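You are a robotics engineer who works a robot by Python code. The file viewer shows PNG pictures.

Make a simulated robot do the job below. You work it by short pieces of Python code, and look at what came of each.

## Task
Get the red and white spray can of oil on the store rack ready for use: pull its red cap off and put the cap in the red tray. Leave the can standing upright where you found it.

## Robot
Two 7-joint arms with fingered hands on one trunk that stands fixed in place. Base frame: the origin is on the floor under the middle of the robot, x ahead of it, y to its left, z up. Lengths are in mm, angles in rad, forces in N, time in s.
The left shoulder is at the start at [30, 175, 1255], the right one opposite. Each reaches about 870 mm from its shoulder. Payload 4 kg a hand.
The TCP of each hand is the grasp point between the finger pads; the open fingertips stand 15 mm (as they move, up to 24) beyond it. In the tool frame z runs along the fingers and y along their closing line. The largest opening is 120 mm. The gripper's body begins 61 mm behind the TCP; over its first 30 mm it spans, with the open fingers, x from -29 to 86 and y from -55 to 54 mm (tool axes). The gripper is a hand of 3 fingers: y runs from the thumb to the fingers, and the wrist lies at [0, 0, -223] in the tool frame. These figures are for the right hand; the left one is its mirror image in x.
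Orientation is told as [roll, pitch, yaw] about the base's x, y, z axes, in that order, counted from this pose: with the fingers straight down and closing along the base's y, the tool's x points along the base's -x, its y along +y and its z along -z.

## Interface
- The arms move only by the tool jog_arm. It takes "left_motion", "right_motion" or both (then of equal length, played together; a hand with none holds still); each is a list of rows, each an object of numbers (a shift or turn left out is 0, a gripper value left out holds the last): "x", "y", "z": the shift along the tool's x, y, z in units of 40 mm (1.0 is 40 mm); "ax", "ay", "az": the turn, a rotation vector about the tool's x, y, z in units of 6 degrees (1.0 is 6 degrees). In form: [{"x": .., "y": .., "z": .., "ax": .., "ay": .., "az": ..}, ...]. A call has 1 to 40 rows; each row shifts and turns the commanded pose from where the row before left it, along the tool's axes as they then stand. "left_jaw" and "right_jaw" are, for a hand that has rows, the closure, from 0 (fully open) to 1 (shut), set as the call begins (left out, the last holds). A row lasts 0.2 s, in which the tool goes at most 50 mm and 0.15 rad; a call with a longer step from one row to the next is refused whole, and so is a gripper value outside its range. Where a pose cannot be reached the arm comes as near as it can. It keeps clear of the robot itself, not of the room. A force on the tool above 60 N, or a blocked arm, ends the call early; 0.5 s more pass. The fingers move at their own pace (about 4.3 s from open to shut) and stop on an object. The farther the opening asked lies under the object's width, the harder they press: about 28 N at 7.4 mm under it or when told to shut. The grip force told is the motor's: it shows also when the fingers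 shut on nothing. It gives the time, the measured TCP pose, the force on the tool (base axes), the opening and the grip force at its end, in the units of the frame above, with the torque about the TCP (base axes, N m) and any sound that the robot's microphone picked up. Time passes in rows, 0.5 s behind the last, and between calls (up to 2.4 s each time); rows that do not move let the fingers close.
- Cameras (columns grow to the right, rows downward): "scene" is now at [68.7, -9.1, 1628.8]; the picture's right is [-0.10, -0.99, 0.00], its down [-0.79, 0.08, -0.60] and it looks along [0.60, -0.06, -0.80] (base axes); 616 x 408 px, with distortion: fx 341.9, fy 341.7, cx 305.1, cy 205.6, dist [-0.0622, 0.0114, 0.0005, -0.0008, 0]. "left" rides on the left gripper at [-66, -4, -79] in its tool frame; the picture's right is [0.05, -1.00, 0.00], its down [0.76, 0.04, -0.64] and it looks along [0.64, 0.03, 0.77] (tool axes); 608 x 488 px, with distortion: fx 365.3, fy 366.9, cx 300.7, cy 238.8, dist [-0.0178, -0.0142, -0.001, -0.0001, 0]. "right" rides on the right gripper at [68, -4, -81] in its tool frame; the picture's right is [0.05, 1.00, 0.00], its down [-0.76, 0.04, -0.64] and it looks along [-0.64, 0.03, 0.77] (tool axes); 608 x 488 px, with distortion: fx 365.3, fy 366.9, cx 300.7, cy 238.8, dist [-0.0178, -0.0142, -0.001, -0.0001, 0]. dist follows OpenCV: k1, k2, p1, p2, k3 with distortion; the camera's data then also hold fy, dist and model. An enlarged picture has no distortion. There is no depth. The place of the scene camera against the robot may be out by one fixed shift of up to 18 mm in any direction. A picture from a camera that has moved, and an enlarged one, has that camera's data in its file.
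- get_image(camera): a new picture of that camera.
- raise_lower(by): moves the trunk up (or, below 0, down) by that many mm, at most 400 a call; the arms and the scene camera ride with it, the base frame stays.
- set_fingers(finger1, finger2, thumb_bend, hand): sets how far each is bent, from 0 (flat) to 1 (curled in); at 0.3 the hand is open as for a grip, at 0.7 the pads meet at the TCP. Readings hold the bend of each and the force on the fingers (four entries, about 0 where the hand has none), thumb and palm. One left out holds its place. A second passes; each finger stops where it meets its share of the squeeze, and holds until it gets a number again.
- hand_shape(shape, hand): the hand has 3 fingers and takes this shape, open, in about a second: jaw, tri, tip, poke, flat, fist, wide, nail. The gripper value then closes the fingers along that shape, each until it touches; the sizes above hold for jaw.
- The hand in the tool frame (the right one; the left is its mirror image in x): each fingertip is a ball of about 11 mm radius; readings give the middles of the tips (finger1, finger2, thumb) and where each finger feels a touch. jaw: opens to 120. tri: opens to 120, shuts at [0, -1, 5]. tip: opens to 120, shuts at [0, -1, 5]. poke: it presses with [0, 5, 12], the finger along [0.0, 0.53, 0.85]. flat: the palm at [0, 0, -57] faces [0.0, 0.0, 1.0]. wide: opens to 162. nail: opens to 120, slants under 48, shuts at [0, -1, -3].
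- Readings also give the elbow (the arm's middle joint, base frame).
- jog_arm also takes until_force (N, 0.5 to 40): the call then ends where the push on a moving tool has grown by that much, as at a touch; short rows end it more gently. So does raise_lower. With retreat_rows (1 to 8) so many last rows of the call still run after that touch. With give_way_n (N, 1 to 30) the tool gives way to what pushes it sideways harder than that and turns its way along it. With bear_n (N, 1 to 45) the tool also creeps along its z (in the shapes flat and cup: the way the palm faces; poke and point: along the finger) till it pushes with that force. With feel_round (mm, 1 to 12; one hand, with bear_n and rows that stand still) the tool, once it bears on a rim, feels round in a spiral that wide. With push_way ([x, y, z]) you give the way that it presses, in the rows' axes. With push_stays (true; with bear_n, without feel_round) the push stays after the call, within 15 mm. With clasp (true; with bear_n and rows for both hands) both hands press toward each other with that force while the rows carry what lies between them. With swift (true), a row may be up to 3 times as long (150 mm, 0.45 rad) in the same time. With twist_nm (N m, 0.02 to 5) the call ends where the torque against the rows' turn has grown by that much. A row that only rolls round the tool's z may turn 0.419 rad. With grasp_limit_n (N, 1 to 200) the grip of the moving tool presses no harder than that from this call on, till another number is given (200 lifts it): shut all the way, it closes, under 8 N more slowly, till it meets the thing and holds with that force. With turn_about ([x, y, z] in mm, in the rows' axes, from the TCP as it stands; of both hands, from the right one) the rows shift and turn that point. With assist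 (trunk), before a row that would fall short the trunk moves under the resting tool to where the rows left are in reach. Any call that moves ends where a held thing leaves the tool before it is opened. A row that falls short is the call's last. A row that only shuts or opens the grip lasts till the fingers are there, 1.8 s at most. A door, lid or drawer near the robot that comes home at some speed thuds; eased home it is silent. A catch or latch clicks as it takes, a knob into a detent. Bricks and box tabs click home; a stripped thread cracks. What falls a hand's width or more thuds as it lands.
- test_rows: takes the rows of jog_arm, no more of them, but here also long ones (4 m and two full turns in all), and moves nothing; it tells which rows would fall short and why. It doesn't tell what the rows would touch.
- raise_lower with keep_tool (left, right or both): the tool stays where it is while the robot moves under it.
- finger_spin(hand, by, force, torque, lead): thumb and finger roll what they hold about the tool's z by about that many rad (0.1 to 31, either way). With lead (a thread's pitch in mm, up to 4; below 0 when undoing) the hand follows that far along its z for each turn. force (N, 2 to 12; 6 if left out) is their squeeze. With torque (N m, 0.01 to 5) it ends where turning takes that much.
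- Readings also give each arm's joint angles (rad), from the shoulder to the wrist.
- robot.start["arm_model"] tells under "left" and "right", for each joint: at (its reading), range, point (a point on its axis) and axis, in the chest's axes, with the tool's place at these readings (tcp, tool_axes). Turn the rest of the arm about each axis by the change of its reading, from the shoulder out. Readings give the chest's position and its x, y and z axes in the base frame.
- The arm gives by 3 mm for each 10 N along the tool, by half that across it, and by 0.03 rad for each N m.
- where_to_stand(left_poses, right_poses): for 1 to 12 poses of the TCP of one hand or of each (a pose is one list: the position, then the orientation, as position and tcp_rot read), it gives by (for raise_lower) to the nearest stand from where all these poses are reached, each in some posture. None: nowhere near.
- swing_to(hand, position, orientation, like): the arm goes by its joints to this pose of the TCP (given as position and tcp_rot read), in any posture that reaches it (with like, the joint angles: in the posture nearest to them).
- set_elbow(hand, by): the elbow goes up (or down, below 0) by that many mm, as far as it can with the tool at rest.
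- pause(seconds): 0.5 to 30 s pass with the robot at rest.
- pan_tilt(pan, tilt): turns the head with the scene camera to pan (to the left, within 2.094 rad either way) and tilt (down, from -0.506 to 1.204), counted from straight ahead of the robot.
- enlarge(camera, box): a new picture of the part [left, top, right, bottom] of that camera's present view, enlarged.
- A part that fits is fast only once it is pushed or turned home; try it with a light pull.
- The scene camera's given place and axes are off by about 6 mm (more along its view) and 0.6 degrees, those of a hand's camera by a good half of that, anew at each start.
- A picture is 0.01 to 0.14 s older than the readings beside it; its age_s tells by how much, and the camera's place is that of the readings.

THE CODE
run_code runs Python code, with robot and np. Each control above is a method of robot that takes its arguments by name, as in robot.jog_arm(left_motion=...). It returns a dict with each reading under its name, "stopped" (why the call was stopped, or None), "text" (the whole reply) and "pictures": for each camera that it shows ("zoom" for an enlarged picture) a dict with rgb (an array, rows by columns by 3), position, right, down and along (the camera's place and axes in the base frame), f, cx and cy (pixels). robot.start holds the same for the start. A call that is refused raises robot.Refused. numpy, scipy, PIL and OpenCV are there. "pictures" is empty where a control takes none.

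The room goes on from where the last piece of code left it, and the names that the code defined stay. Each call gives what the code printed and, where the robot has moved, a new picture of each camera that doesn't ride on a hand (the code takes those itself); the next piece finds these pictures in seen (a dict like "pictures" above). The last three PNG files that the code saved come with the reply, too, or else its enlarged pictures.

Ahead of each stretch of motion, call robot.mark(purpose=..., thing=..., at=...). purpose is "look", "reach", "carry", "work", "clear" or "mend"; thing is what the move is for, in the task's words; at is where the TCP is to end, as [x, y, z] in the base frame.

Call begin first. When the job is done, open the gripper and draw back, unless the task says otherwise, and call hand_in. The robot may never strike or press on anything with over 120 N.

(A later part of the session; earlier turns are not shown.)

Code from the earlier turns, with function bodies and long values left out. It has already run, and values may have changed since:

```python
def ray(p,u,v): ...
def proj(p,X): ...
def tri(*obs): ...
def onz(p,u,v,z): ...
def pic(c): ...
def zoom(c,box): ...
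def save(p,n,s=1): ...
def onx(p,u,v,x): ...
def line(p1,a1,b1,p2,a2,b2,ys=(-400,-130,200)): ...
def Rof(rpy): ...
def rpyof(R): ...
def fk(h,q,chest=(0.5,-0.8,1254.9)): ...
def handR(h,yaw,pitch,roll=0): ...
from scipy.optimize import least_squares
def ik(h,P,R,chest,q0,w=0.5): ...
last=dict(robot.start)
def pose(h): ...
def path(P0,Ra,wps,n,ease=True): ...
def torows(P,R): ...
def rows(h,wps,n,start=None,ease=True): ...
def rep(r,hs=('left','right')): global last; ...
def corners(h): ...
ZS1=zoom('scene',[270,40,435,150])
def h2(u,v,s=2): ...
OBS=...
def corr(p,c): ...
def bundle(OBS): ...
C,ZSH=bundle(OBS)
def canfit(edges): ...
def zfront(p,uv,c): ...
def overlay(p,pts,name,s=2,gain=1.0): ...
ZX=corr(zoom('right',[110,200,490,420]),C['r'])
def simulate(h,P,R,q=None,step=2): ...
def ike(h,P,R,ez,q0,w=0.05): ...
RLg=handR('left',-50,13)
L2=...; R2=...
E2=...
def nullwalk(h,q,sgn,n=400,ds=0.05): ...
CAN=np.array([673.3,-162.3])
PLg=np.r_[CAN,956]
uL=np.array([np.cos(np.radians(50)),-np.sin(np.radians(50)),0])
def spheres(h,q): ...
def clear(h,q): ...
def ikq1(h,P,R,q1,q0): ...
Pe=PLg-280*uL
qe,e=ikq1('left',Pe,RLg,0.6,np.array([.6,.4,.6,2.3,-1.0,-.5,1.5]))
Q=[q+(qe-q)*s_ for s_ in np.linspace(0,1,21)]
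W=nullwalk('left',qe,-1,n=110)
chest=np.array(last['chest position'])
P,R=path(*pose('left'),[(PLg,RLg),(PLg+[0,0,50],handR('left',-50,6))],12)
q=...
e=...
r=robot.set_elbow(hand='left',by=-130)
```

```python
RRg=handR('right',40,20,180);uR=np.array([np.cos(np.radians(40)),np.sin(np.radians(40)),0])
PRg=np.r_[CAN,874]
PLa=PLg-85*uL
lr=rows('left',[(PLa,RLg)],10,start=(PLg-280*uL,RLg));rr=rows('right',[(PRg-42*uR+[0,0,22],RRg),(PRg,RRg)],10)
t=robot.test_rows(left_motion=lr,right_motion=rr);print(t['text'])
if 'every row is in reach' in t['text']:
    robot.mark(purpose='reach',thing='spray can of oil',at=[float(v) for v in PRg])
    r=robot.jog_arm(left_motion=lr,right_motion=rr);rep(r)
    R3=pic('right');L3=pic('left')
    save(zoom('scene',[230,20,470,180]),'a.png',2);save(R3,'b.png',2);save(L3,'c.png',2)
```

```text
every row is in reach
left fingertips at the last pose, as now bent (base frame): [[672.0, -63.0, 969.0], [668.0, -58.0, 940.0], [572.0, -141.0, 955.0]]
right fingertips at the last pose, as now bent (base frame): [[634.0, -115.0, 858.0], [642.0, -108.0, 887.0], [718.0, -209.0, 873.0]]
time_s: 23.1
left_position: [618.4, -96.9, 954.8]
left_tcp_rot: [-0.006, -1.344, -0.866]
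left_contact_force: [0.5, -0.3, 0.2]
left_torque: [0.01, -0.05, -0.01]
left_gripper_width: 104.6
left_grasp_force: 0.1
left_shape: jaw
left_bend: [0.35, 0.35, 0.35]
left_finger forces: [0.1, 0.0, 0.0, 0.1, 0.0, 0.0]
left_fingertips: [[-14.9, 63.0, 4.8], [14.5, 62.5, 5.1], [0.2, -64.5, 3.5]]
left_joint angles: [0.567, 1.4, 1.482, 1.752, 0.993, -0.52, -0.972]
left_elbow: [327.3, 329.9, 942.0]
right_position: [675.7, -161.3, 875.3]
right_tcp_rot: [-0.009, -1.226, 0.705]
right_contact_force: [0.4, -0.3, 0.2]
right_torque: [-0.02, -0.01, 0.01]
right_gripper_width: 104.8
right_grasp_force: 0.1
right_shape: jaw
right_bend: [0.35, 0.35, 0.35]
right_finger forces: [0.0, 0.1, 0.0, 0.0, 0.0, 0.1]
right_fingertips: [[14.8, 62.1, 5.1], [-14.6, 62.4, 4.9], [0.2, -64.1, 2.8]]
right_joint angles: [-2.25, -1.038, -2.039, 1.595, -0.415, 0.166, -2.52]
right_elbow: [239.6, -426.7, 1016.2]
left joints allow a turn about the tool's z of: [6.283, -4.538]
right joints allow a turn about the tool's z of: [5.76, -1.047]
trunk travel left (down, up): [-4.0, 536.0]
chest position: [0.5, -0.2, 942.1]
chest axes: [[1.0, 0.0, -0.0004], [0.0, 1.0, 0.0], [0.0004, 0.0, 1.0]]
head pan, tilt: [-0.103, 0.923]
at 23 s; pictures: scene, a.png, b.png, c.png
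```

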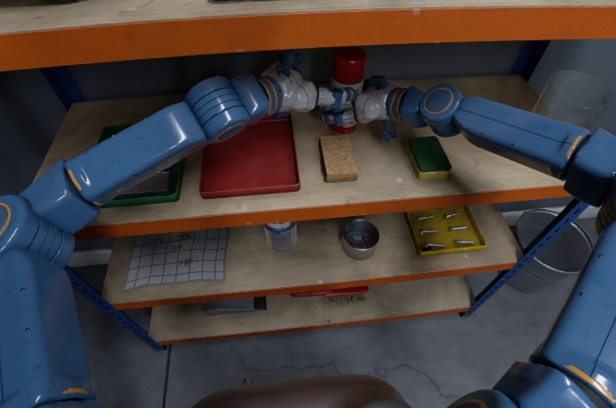

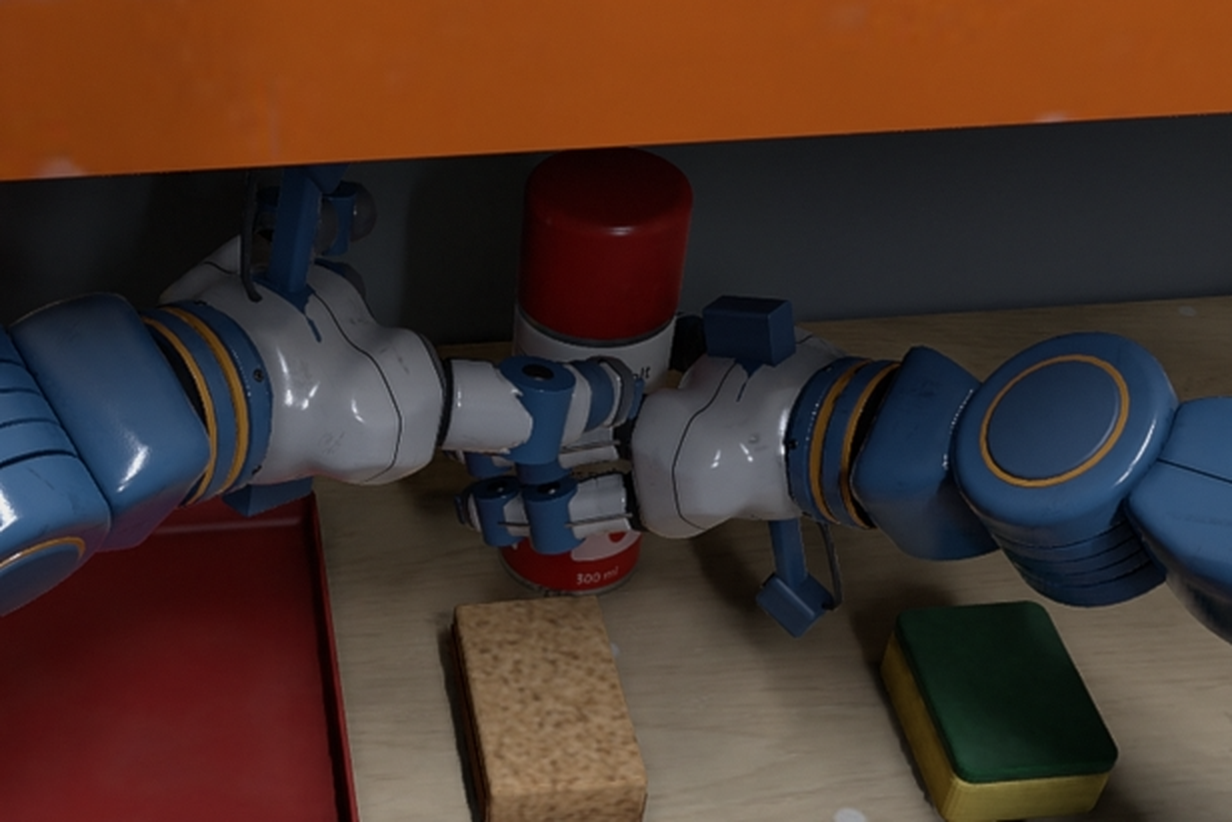

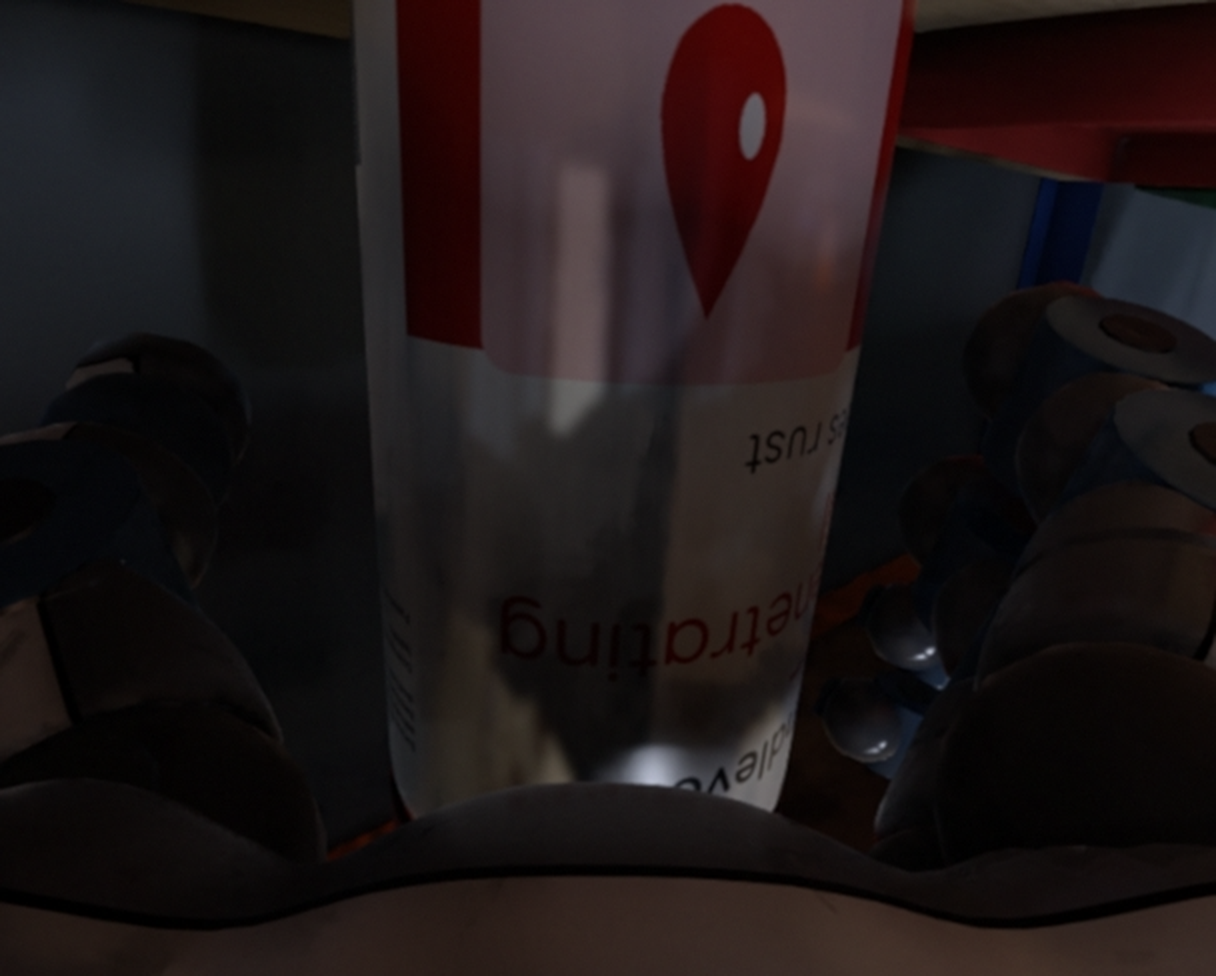

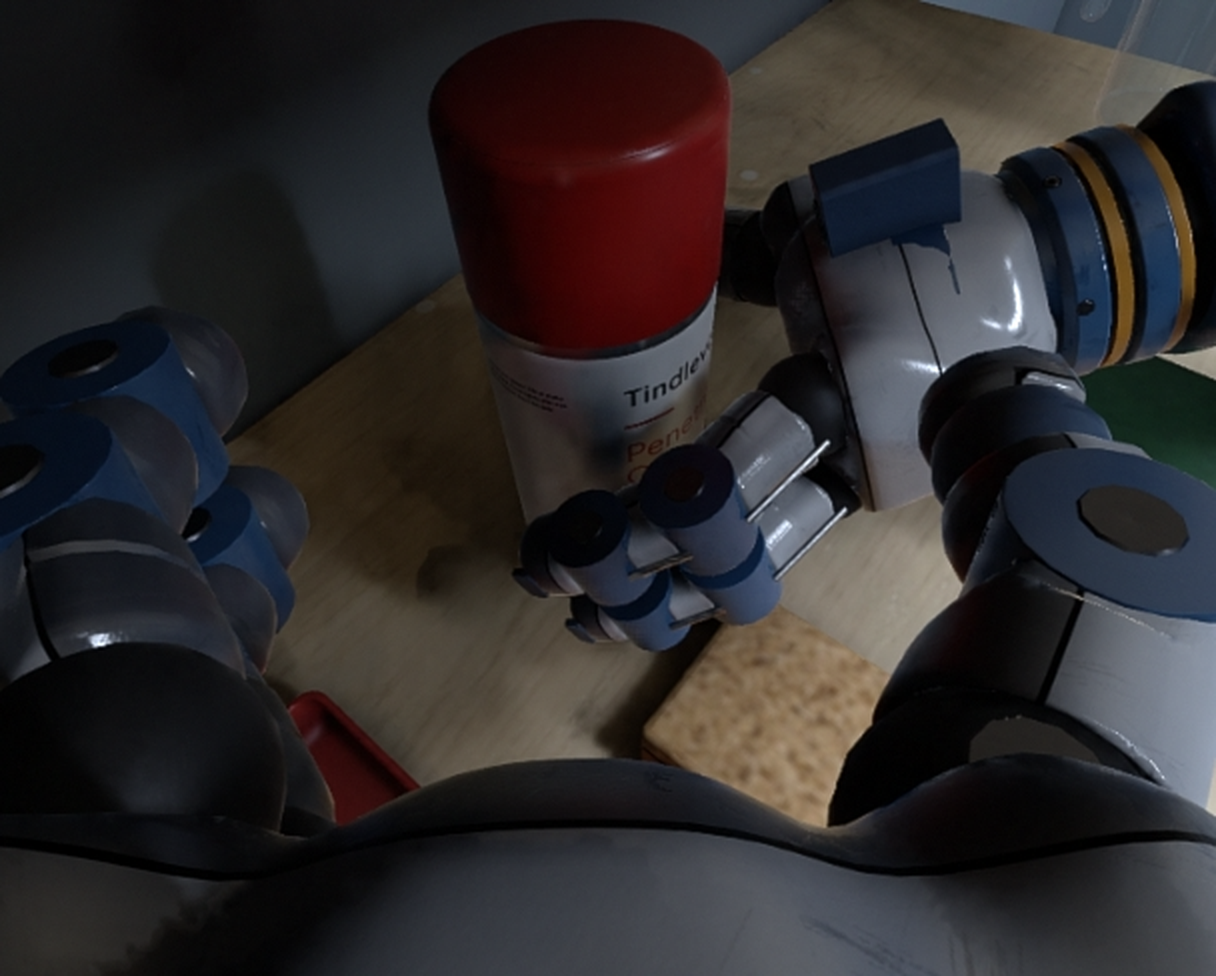

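```python
chest=np.array(last['chest position'])
r3=corr(R3,C['r']);l3=corr(L3,C['l'])
E3r=[(r3,h2(353,20)),(r3,h2(915,20)),(r3,h2(378,500)),(r3,h2(835,500))]
E3l=[(l3,h2(431,130)),(l3,h2(731,130)),(l3,h2(466,285)),(l3,h2(720,270))]
print('both',canfit(E3r+E3l))
cc=canfit(E3r+E3l)[0]
print('cap z (left)',zfront(l3,h2(595,347),cc),zfront(l3,h2(583,168),cc))
PRm,RRm=pose('right');PLm,RLm=pose('left')
print('can in right tool',RRm.T@(np.r_[cc[:2],PRm[2]]-PRm))
pts=[('s',PRm+RRm@np.array([-48,y,z])) for y in(-9,9) for z in(-75,-105)]+[('t',PLm+RLm@np.array(t)) for t in last['left_fingertips']]+[('r',PRm+RRm@np.array(t)) for t in last['right_fingertips']]
overlay(l3,pts,'a.png',2,1.8)
overlay(r3,pts[4:],'b.png',2,2.0)
RLg2=handR('left',-72,13);uL2=np.array([np.cos(np.radians(72)),-np.sin(np.radians(72)),0])
PLg2=np.r_[cc[:2],957]
P,R=path(*pose('left'),[(PLg2-45*uL2,handR('left',-68,13)),(PLg2,RLg2),(PLg2+[0,0,48],handR('left',-72,9))],10)
q=np.array(last['left_joint angles'])
for p,r_ in zip(P,R):
    q,e=ik('left',p,r_,chest,q,w=2);print(p.round(),q,round(e,1),fk('left',q,chest)[2][3].round(),round(clear('left',q)),'cam top',(p+r_@[-92,-4,-100]).round(),'can in tool',(r_.T@(np.r_[cc[:2],p[2]]-p)).round())
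```

```text
both (array([ 671.84, -163.55,   30.88]), array([ 0.09,  0.08,  0.13,  0.26, -0.34, -0.41,  0.15,  0.04]))
cap z (left) 925.2708276216349 966.7383671620757
can in right tool [ 1.49  0.75 -4.14]
[618. -97. 955.] [ 0.57  1.4   1.48  1.75  0.99 -0.52 -0.97] 0.0 [326. 331. 942.] 49 cam top [ 566.  -41. 1067.] can in tool [-19.  -2.  83.]
[625. -97. 955.] [ 0.56  1.37  1.45  1.7   1.14 -0.44 -1.1 ] 0.0 [327. 330. 952.] 52 cam top [ 575.  -39. 1067.] can in tool [-18.  -3.  79.]
[ 633. -100.  956.] [ 0.54  1.38  1.46  1.62  1.39 -0.42 -1.38] 0.0 [330. 324. 949.] 58 cam top [ 587.  -39. 1068.] can in tool [-17.  -4.  72.]
[ 642. -105.  956.] [ 0.51  1.47  1.54  1.51  1.61 -0.5  -1.7 ] 0.0 [337. 308. 927.] 67 cam top [ 600.  -41. 1069.] can in tool [-15.  -4.  64.]
[ 651. -113.  957.] [ 0.46  1.55  1.64  1.39  1.76 -0.62 -1.96] 0.0 [344. 285. 910.] 66 cam top [ 614.  -46. 1069.] can in tool [-12.  -3.  53.]
[ 660. -124.  957.] [ 0.39  1.6   1.71  1.25  1.87 -0.72 -2.16] 0.0 [352. 260. 905.] 58 cam top [ 628.  -54. 1069.] can in tool [-9. -3. 41.]
[ 668. -150.  957.] [ 0.29  1.63  1.73  1.11  1.9  -0.76 -2.25] 0.0 [359. 228. 909.] 60 cam top [ 639.  -79. 1069.] can in tool [-3. -1. 14.]
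[ 672. -164.  957.] [ 0.23  1.64  1.76  1.03  1.93 -0.79 -2.32] 0.0 [362. 209. 912.] 61 cam top [ 644.  -91. 1069.] can in tool [0. 0. 0.]
[ 672. -164.  969.] [ 0.23  1.64  1.78  1.03  1.94 -0.79 -2.33] 0.0 [362. 209. 913.] 57 cam top [ 643.  -89. 1078.] can in tool [0. 0. 0.]
[ 672. -164.  988.] [ 0.22  1.62  1.8   1.01  1.95 -0.79 -2.32] 0.0 [363. 207. 921.] 39 cam top [ 643.  -86. 1096.] can in tool [0. 0. 0.]
[ 672. -164. 1005.] [ 0.2   1.61  1.81  1.    1.96 -0.79 -2.32] 0.0 [363. 205. 928.] 23 cam top [ 642.  -85. 1112.] can in tool [0. 0. 0.]
at 23 s; pictures: a.png, b.png
```

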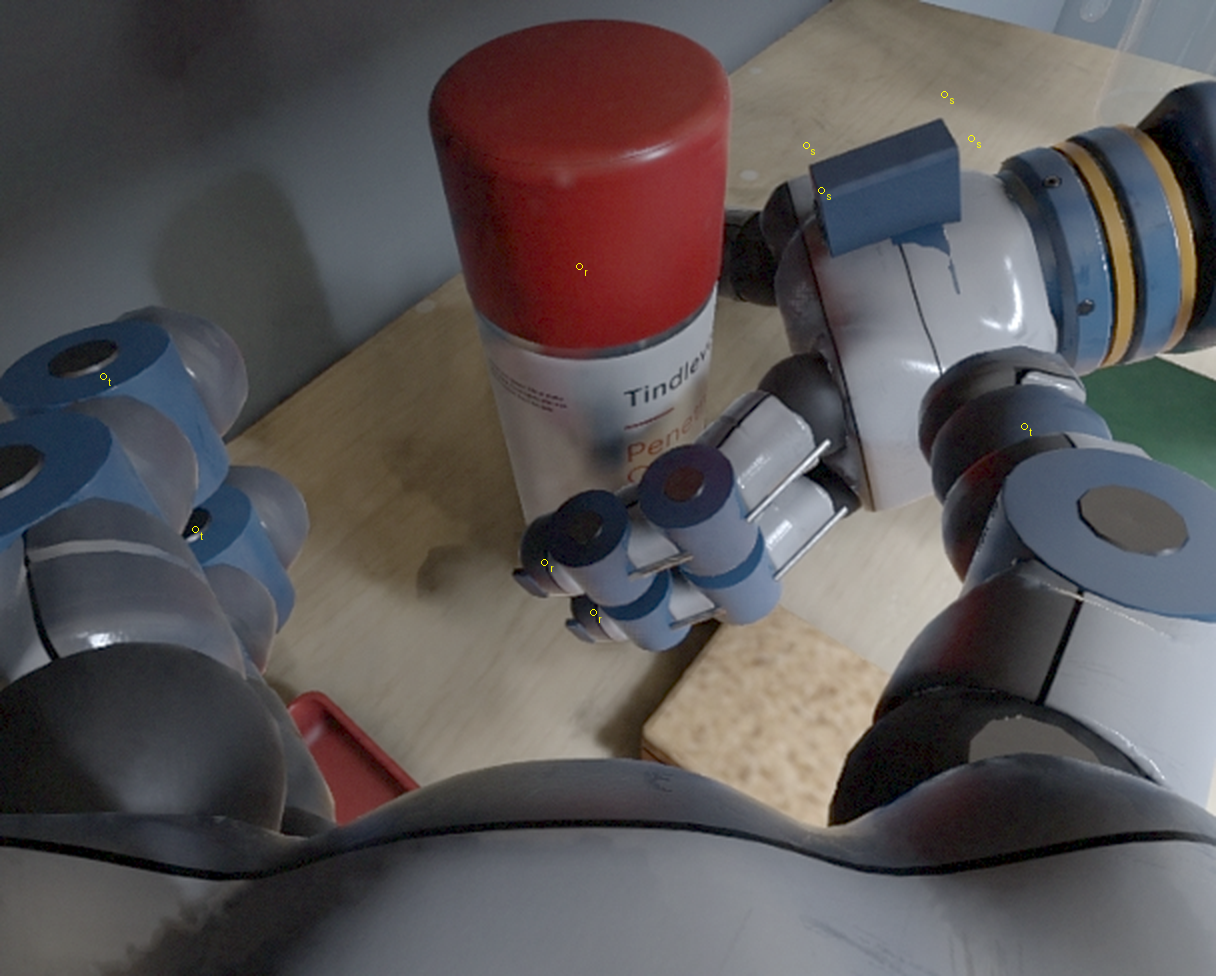

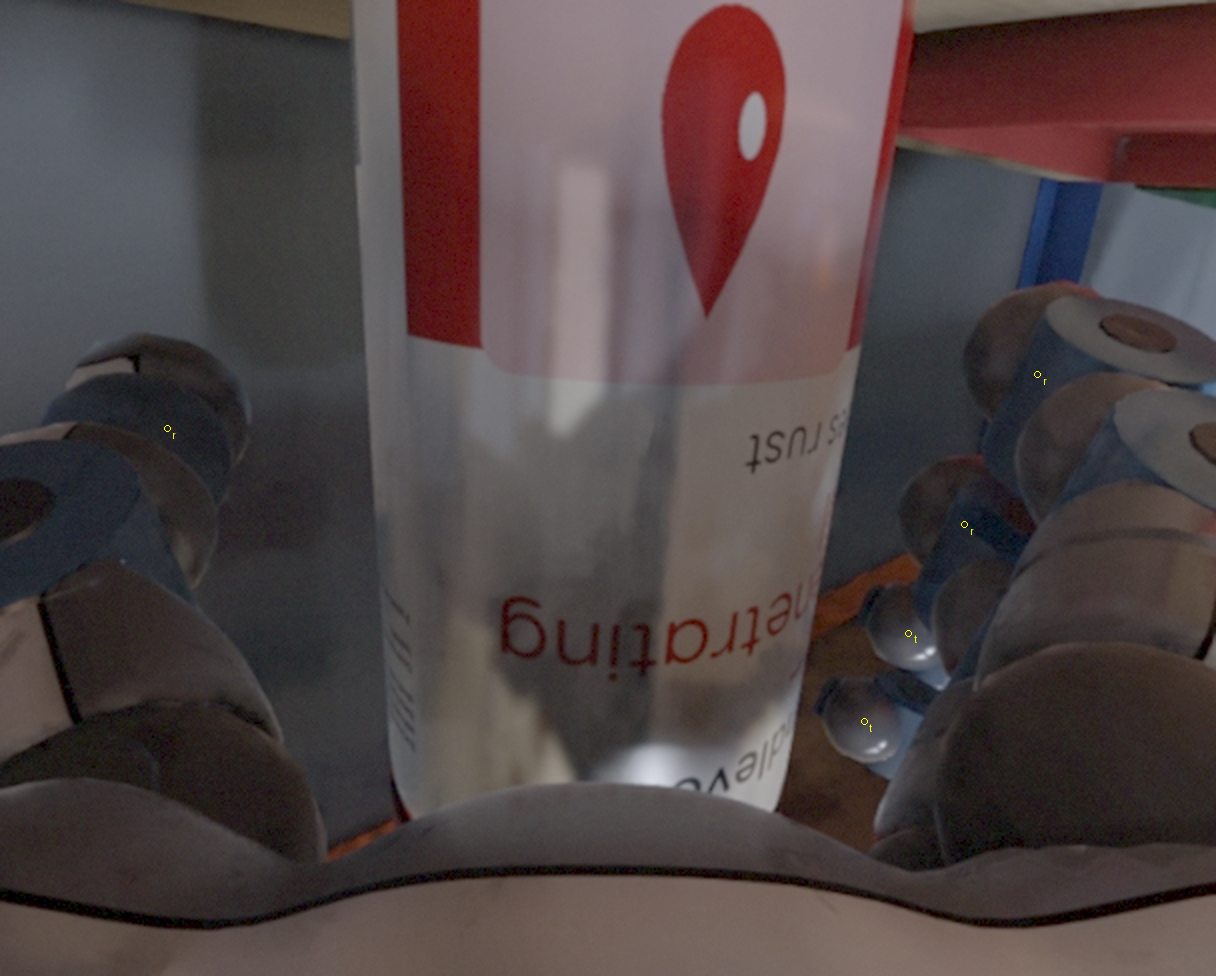

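```python
OBS2={k:list(v) for k,v in OBS.items()}
OBS2['tip']+=[('r',R2,h2(630,73)),('r',R3,h2(707,319))]
OBS2['white']+=[('r',R3,h2(752,126))]
OBS2['line']+=[('l',L2,h2(650,126)),('l',L3,h2(673,410)),('r',R2,h2(676,272))]
OBS2['spot4']+=[('l',L2,h2(356,339))]
OBS2['spot1']+=[('l',L2,h2(1004,334))]
OBS2['spot5']=[('l',L2,h2(723,61)),('l',L3,h2(748,175)),('s',ZS1,h2(1188,427))]
tl=[PLm+RLm@np.array(t) for t in last['left_fingertips']];tr=[PRm+RRm@np.array(t) for t in last['right_fingertips']]
TANG=[('l',L3,h2(247,380),tl[0],11),('l',L3,h2(165,308),tl[0],11),('l',L3,h2(308,525),tl[1],11),('l',L3,h2(245,465),tl[1],11),('l',L3,h2(920,425),tl[2],12),('l',L3,h2(1010,347),tl[2],12),
('r',R3,h2(963,360),tr[0],11),('r',R3,h2(1045,285),tr[0],11),('r',R3,h2(898,520),tr[1],11),('r',R3,h2(960,456),tr[1],11),('r',R3,h2(252,415),tr[2],12),('r',R3,h2(155,334),tr[2],12)]
KNOWN=[('r',R3,h2(906,630),tl[1]),('r',R3,h2(863,721),tl[0])]
names=list(OBS2)
X0=np.array([tri(*[(p,*uv) for _,p,uv in OBS2[n]])[0] for n in names])
sig={'s':np.r_[[9,9,11],[0.008]*3],'r':np.r_[[2.5,2.5,5],[0.005]*3],'l':np.r_[[2.5,2.5,5],[0.005]*3]}
def f(x):
    Cc=dict(zip('srl',x[:18].reshape(3,6)));X=x[19:].reshape(-1,3);res=[]
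    for k in 'srl': res+=list(Cc[k]/sig[k])
    for n,Xi in zip(names,X):
        for k,p,uv in OBS2[n]:
            D=np.linalg.norm(Xi-p['position'])
            res+=list((proj(corr(p,Cc[k]),Xi)[0]-uv)/p['f']/np.hypot(0.002,0.5/D))
        if n.startswith('spot'): res.append((Xi[2]-x[18])/0.5)
    for k,p,uv,c_,rad in TANG:
        o,d=ray(corr(p,Cc[k]),*uv);res.append((np.linalg.norm(np.cross(c_-o,d))-rad)/0.6)
    for k,p,uv,c_ in KNOWN: res+=list((proj(corr(p,Cc[k]),c_)[0]-uv)/2)
    return np.array(res)
s=least_squares(f,np.r_[np.zeros(18),798,X0.ravel()],x_scale=np.r_[np.tile([1,1,1,.001,.001,.001],3),np.ones(1+X0.size)],loss='soft_l1')
C=dict(zip('srl',s.x[:18].reshape(3,6)));ZSH=s.x[18];print(s.cost,ZSH,np.abs(s.fun).max())
for k in C: print(k,C[k][:3],np.degrees(C[k][3:]))
r3=corr(R3,C['r']);l3=corr(L3,C['l']);r2=corr(R2,C['r']);l2=corr(L2,C['l'])
cc,res=canfit([(r3,uv) for _,uv in E3r]+[(l3,uv) for _,uv in E3l]+[(r2,uv) for _,uv in E2[:4]]+[(l2,uv) for _,uv in E2[4:]]);print(cc,res)
print('cap z',zfront(l3,h2(595,347),cc),zfront(l3,h2(583,168),cc),[zfront(r2,h2(*uv),cc) for uv in((582,378),(577,523))])
print('can in right tool',RRm.T@(np.r_[cc[:2],PRm[2]]-PRm))
print('cross beam',tri((r2,*h2(440,620)),(ZX,*h2(274,341))),onx(r2,*h2(440,620),843))
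```

```text
16.137141161974313 798.6752387870457 2.2088314594473677
s [ 3.55  3.98 12.02] [0.15 0.03 0.22]
r [0.45 4.2  0.43] [0.01 0.25 0.15]
l [ -0.88   0.75 -11.04] [-0.55  0.44  0.39]
[ 673.52 -161.4    31.95] [ 0.12 -0.74  0.06 -0.54 -0.9   0.34 -0.31  0.86 -0.22  0.06 -0.18  0.92  0.58 -0.8   0.74  0.02]
cap z 928.3426564104782 971.7513646837765 [np.float64(928.8482464951464), np.float64(972.9909091897181)]
can in right tool [ 0.58  1.32 -1.64]
cross beam (array([ 834.1, -119.1, 1115.4]), [0.1, 0.1]) [ 843.  -113.6 1121.5]
at 23 s; pictures: none, as the robot has not moved
```

```python
CAN=np.array([673.4,-161.9])
rr=rows('right',[(PRm+[0,0,-7]+0.8*RRm[:,1],RRm)],3)+[{}]*9
robot.mark(purpose='reach',thing='spray can of oil',at=[675,-161,868])
r=robot.jog_arm(right_motion=rr,right_jaw=1.0);rep(r)
R4=pic('right');L4=pic('left')
save(zoom('scene',[230,20,470,180]),'a.png',2);overlay(R4,[],'b.png',2,1.6);overlay(L4,[],'c.png',2,1.6)
```

```text
time_s: 25.7
left_position: [618.6, -96.9, 954.7]
left_tcp_rot: [-0.006, -1.342, -0.866]
left_contact_force: [-0.2, -0.6, 0.1]
left_mean force: [-0.16, 0.12, 0.12]
left_torque: [0.0, 0.01, -0.01]
left_gripper_width: 104.6
left_grasp_force: 0.0
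left_shape: jaw
left_bend: [0.35, 0.35, 0.35]
left_finger forces: [0.0, 0.1, 0.0, 0.0, 0.1, 0.0]
left_fingertips: [[-14.9, 63.0, 4.8], [14.5, 62.5, 5.1], [0.2, -64.5, 3.5]]
left_joint angles: [0.567, 1.4, 1.482, 1.752, 0.993, -0.52, -0.972]
left_elbow: [327.3, 329.9, 942.0]
right_position: [675.7, -162.6, 867.3]
right_tcp_rot: [-0.004, -1.227, 0.698]
right_contact_force: [1.0, -0.2, -0.6]
right_mean force: [0.3, 0.16, -0.07]
right_torque: [0.0, 0.04, 0.02]
right_gripper_width: 59.4
right_grasp_force: 28.3
right_shape: jaw
right_bend: [0.5, 0.51, 0.5]
right_finger forces: [12.8, 11.9, 0.1, 0.0, 25.4, 0.0]
right_fingertips: [[14.8, 42.1, 3.9], [-15.1, 39.7, 3.7], [-0.1, -39.7, 2.4]]
right_touch: [[16.0, 33.6, 5.0], [-13.9, 33.1, 1.8], [0.0, -30.8, 3.0]]
right_joint angles: [-2.246, -1.054, -2.042, 1.599, -0.424, 0.157, -2.525]
right_elbow: [239.6, -424.6, 1007.0]
right joints allow a turn about the tool's z of: [5.76, -1.047]
trunk travel left (down, up): [-4.0, 536.0]
chest position: [0.7, -0.2, 942.1]
chest axes: [[1.0, 0.0, -0.0006], [0.0, 1.0, 0.0], [0.0006, 0.0, 1.0]]
head pan, tilt: [-0.103, 0.923]
at 26 s; pictures: scene, a.png, b.png, c.png
```

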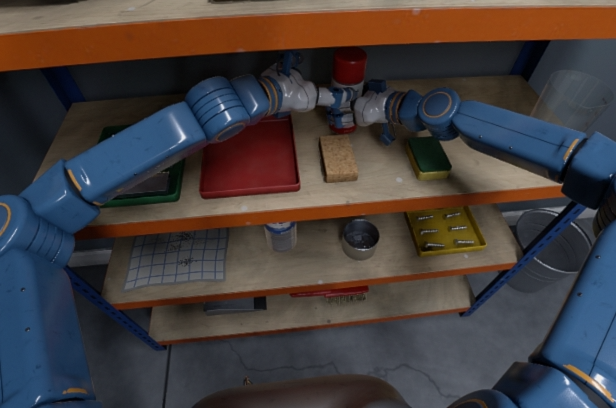

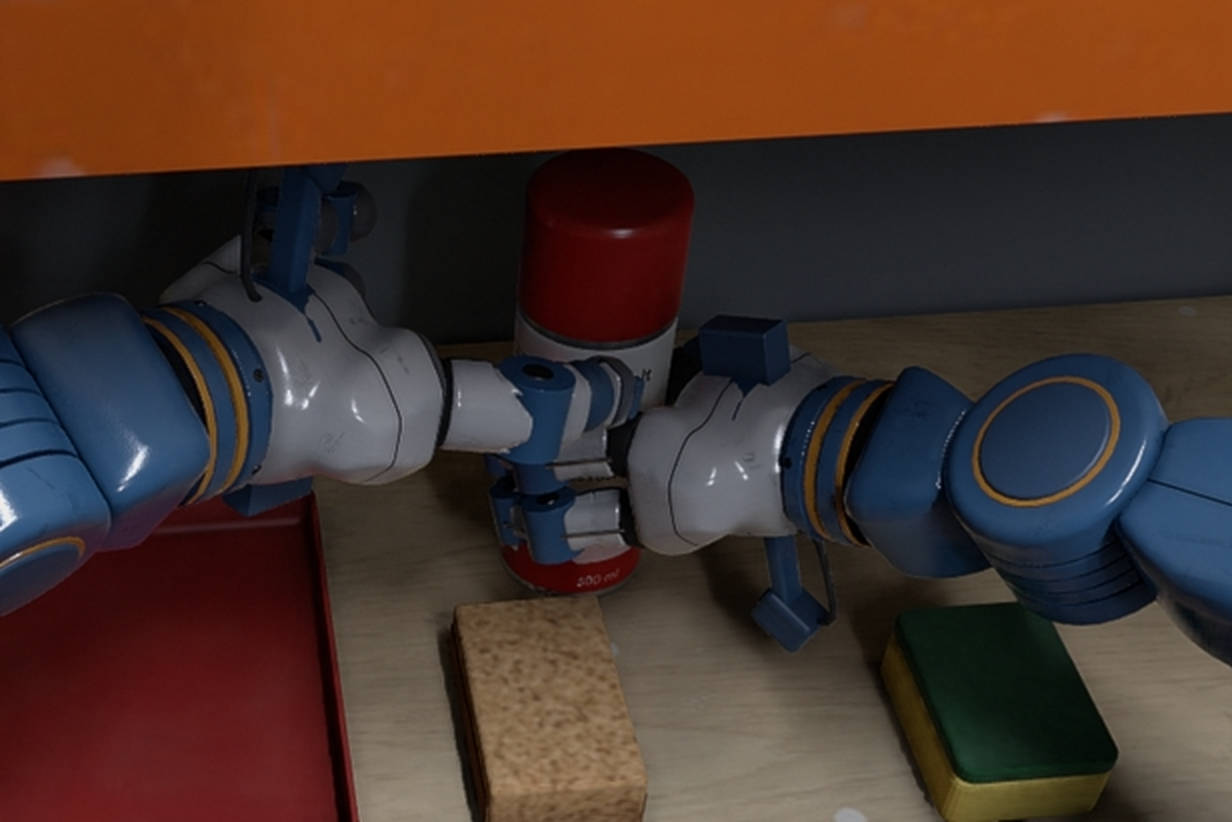

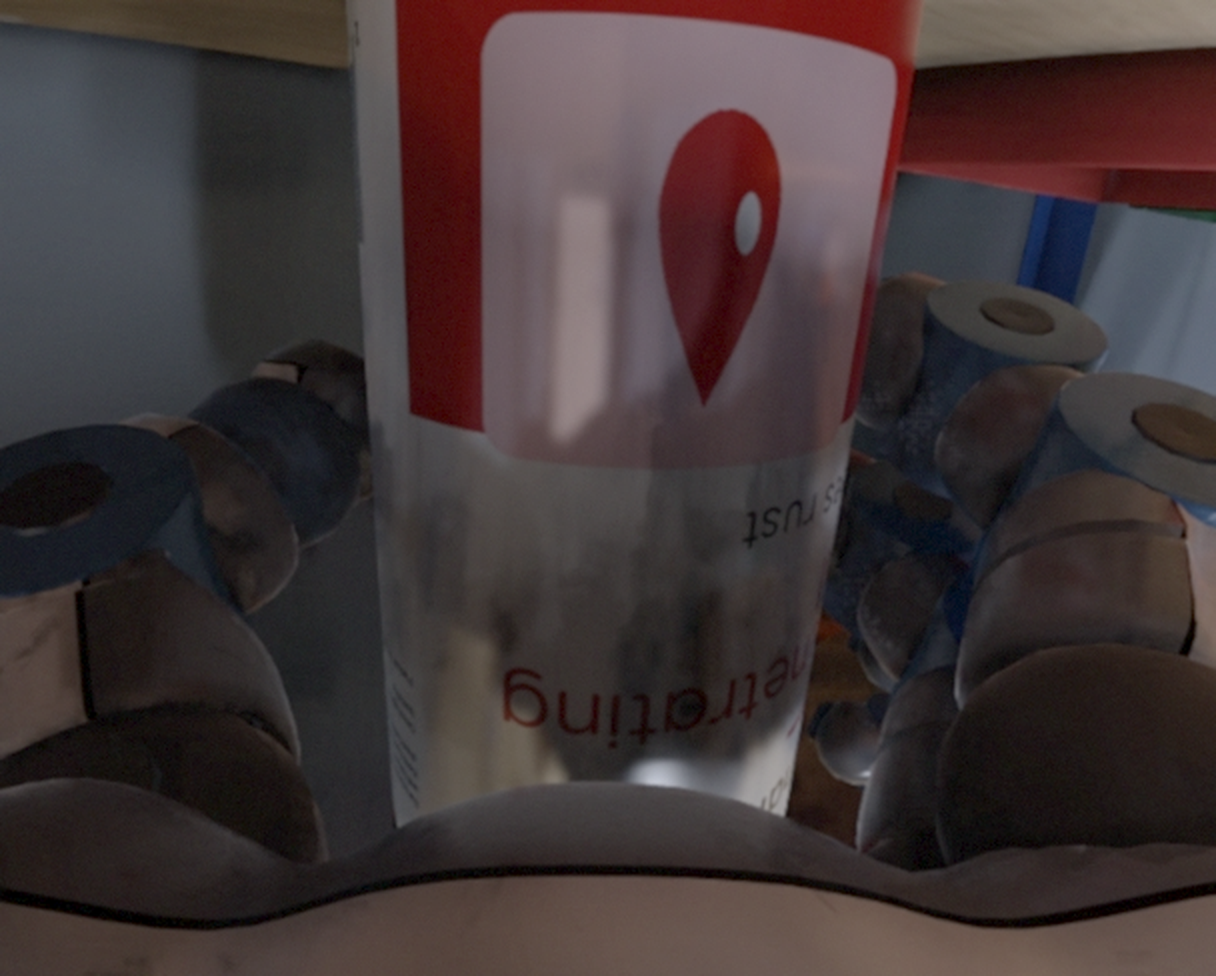

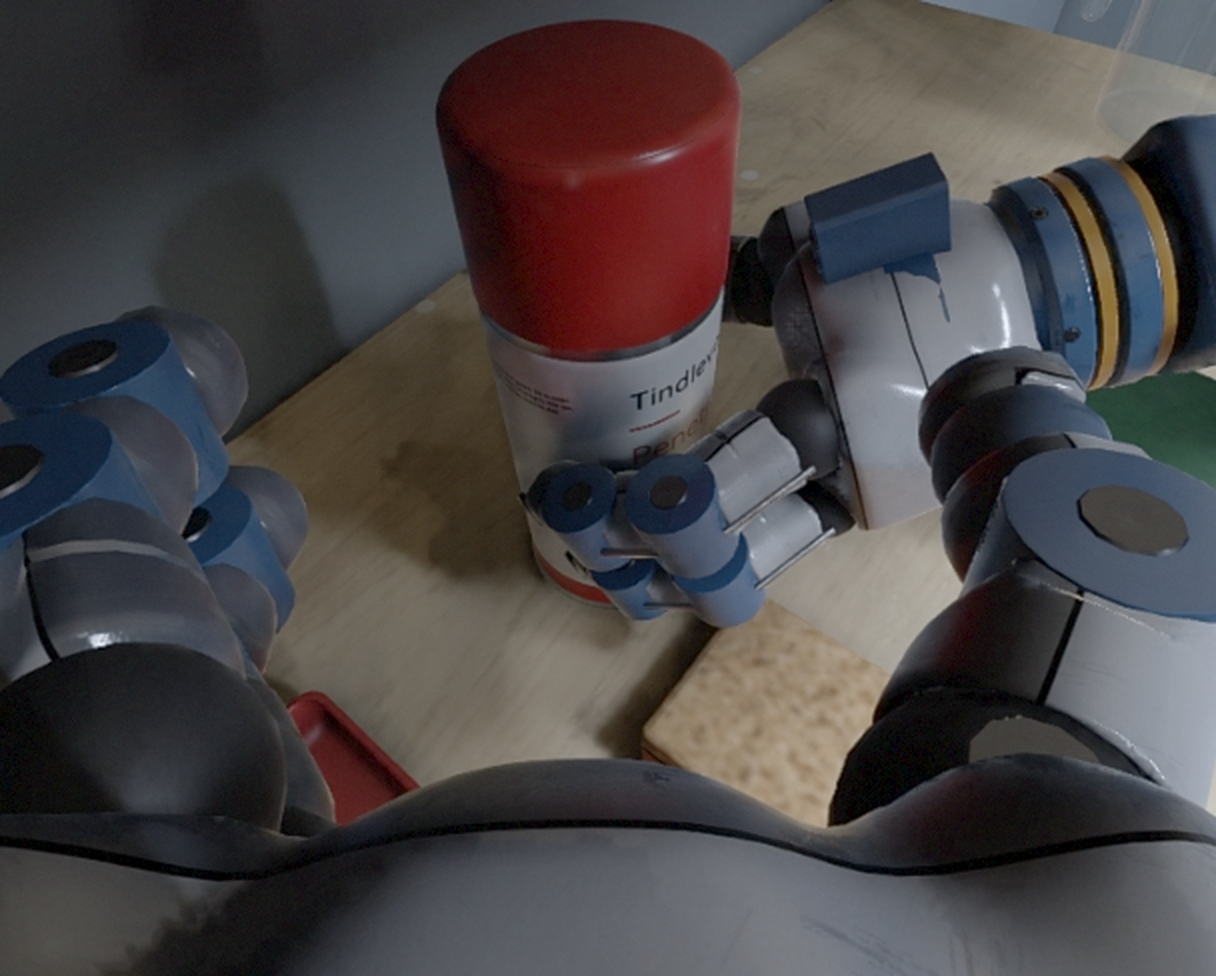

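```python
CAP=np.array([672.1,-163.0])
def uvec(yaw): return np.array([np.cos(np.radians(yaw)),np.sin(np.radians(yaw)),0])
RLg2=handR('left',-60,11);PLg2=np.r_[CAP,952]+1.0*uvec(-60)
lr=rows('left',[(PLg2-45*uvec(-58)+[0,0,2],handR('left',-58,11)),(PLg2,RLg2)],7)
t=robot.test_rows(left_motion=lr);print(t['text'])
if 'every row is in reach' in t['text']:
    robot.mark(purpose='reach',thing='red cap',at=[float(v) for v in PLg2])
    r=robot.jog_arm(left_motion=lr,left_jaw=0.24);rep(r)
    L5=pic('left');l5=corr(L5,C['l']);PLm,RLm=pose('left')
    ring=[('',np.r_[CAP+32*np.array([np.cos(a),np.sin(a)]),z]) for z in(928.4,970) for a in np.linspace(0,2*np.pi,24)]
    overlay(corr(zoom('scene',[260,30,440,150]),C['s']),ring,'a.png',2,1.6);overlay(l5,ring,'c.png',2,1.6)
```

```text
every row is in reach
left fingertips at the last pose, as now bent (base frame): [[731.0, -139.0, 967.0], [728.0, -134.0, 938.0], [619.0, -199.0, 953.0]]
time_s: 27.6
left_position: [674.0, -164.8, 952.9]
left_tcp_rot: [-0.007, -1.38, -1.04]
left_contact_force: [0.1, 0.9, 0.3]
left_torque: [0.01, 0.03, 0.04]
left_gripper_width: 90.8
left_grasp_force: 0.0
left_shape: jaw
left_bend: [0.4, 0.4, 0.4]
left_finger forces: [0.0, 0.0, 0.0, 0.1, 0.1, 0.0]
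left_fingertips: [[-15.7, 55.5, 5.4], [15.0, 55.4, 5.4], [0.1, -58.1, 3.9]]
left_joint angles: [0.314, 1.48, 1.442, 1.279, 1.759, -0.391, -1.838]
left_elbow: [358.1, 248.7, 941.6]
right_position: [675.5, -162.7, 867.4]
right_tcp_rot: [-0.004, -1.227, 0.698]
right_contact_force: [0.0, -0.2, 0.0]
right_torque: [-0.03, 0.05, 0.01]
right_gripper_width: 58.7
right_grasp_force: 27.5
right_shape: jaw
right_bend: [0.49, 0.51, 0.51]
right_finger forces: [13.2, 12.5, 0.1, 0.0, 26.5, 0.1]
right_fingertips: [[14.8, 42.1, 3.9], [-15.0, 39.6, 5.1], [-0.1, -39.7, 2.4]]
right_touch: [[15.0, 34.2, 4.6], [-14.1, 33.1, 2.7], [-0.6, -31.3, 3.3]]
right_joint angles: [-2.246, -1.051, -2.042, 1.599, -0.422, 0.159, -2.522]
right_elbow: [239.6, -424.6, 1007.0]
left joints allow a turn about the tool's z of: [1.047, -5.585]
trunk travel left (down, up): [-4.0, 536.0]
chest position: [1.6, 1.0, 940.9]
chest axes: [[1.0, 0.0, -0.0005], [0.0, 1.0, 0.0], [0.0005, 0.0, 1.0]]
head pan, tilt: [-0.103, 0.923]
at 28 s; pictures: scene, a.png, c.png
```

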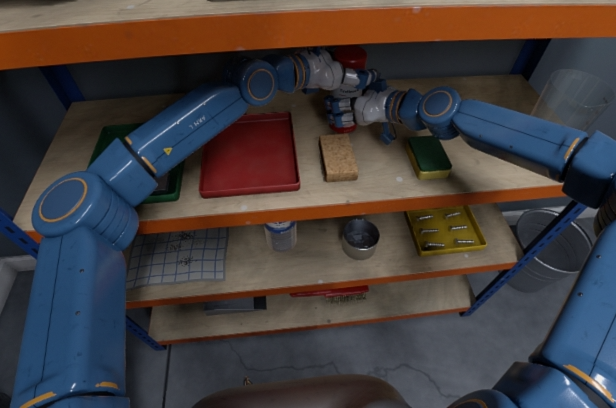

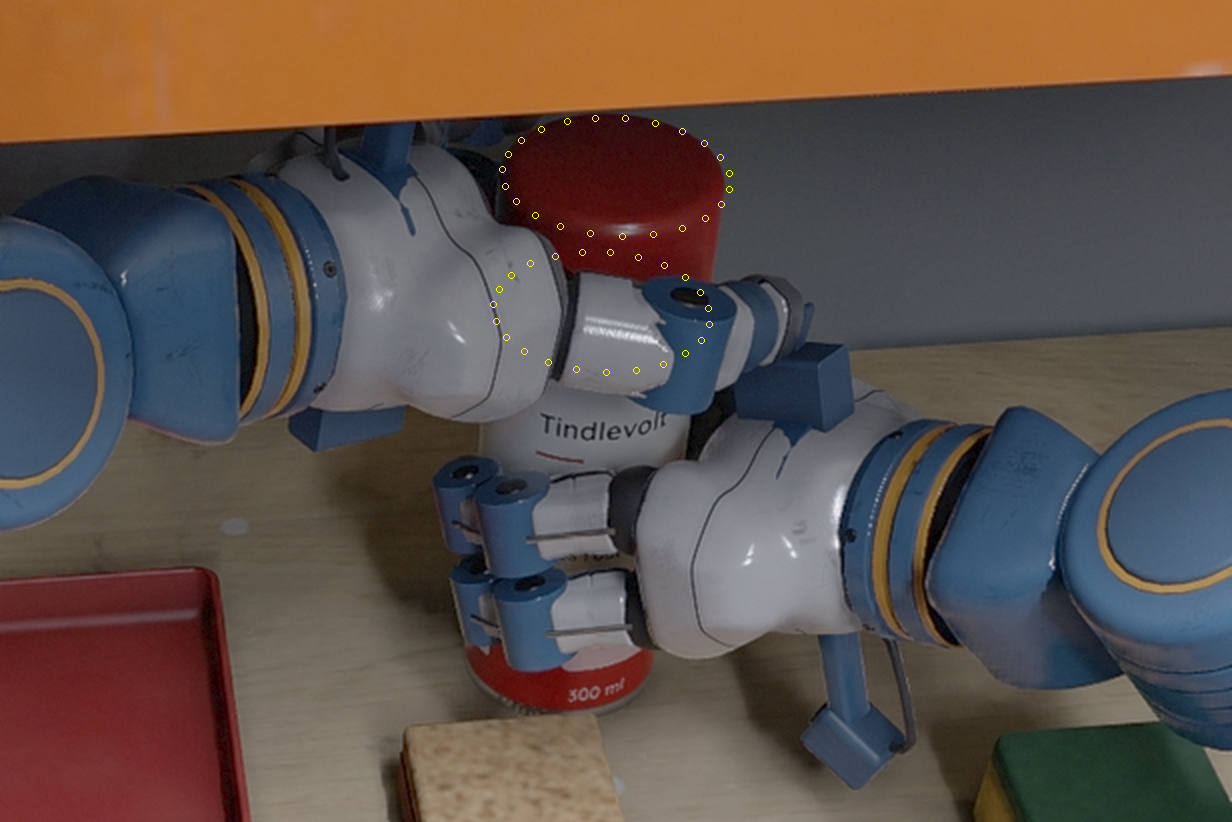

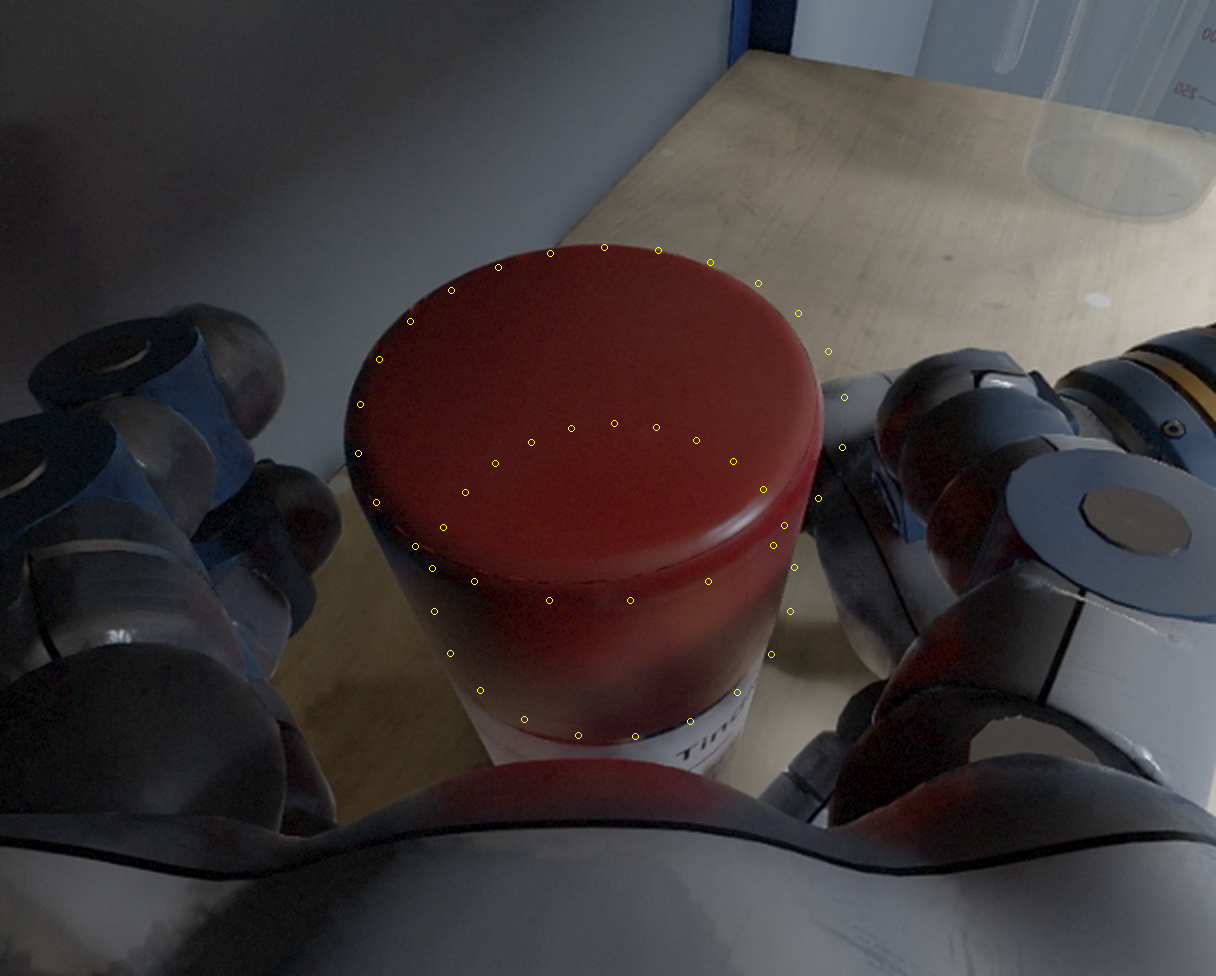

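```python
robot.mark(purpose='reach',thing='red cap',at=[675,-164,952])
r=robot.jog_arm(left_motion=[{'y':1.5/40,'x':1.0/40}]+[{}]*8,left_jaw=1.0);rep(r)
L6=pic('left');overlay(zoom('scene',[260,30,440,150]),[],'a.png',2,1.6);overlay(L6,[],'c.png',2,1.6)
```

```text
time_s: 30.5
left_position: [674.7, -164.0, 951.9]
left_tcp_rot: [-0.007, -1.38, -1.036]
left_contact_force: [-0.4, -2.2, 0.8]
left_mean force: [0.17, -0.72, 0.11]
left_torque: [-0.02, 0.05, 0.07]
left_gripper_width: 57.4
left_grasp_force: 28.1
left_shape: jaw
left_bend: [0.52, 0.52, 0.5]
left_finger forces: [13.5, 13.1, 0.1, 0.0, 26.5, 0.0]
left_fingertips: [[-14.3, 37.7, 3.8], [14.4, 37.9, 4.8], [0.8, -42.0, 2.9]]
left_touch: [[-14.8, 30.0, 2.6], [16.0, 31.6, 4.0], [0.3, -32.6, 0.0]]
left_joint angles: [0.314, 1.484, 1.443, 1.272, 1.761, -0.393, -1.843]
left_elbow: [358.1, 248.7, 941.6]
right_position: [675.5, -162.3, 867.7]
right_tcp_rot: [-0.011, -1.227, 0.706]
right_contact_force: [-0.1, 1.4, -0.2]
right_mean force: [0.05, 0.71, 0.15]
right_torque: [-0.07, -0.02, -0.08]
right_gripper_width: 58.6
right_grasp_force: 28.0
right_shape: jaw
right_bend: [0.49, 0.5, 0.51]
right_finger forces: [14.0, 13.5, 0.0, 0.1, 26.3, 0.0]
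right_fingertips: [[16.3, 42.2, 5.0], [-14.9, 41.2, 5.2], [0.0, -39.5, 1.2]]
right_touch: [[16.0, 34.0, 4.2], [-13.9, 33.4, 2.6], [0.2, -30.8, 3.5]]
right_joint angles: [-2.248, -1.047, -2.046, 1.6, -0.422, 0.154, -2.522]
right_elbow: [240.3, -428.0, 1012.9]
left joints allow a turn about the tool's z of: [1.047, -5.585]
trunk travel left (down, up): [-4.0, 536.0]
chest position: [1.6, 0.9, 940.9]
chest axes: [[1.0, 0.0, -0.0006], [0.0, 1.0, 0.0001], [0.0006, -0.0001, 1.0]]
head pan, tilt: [-0.103, 0.923]
at 31 s; pictures: scene, a.png, c.png
```

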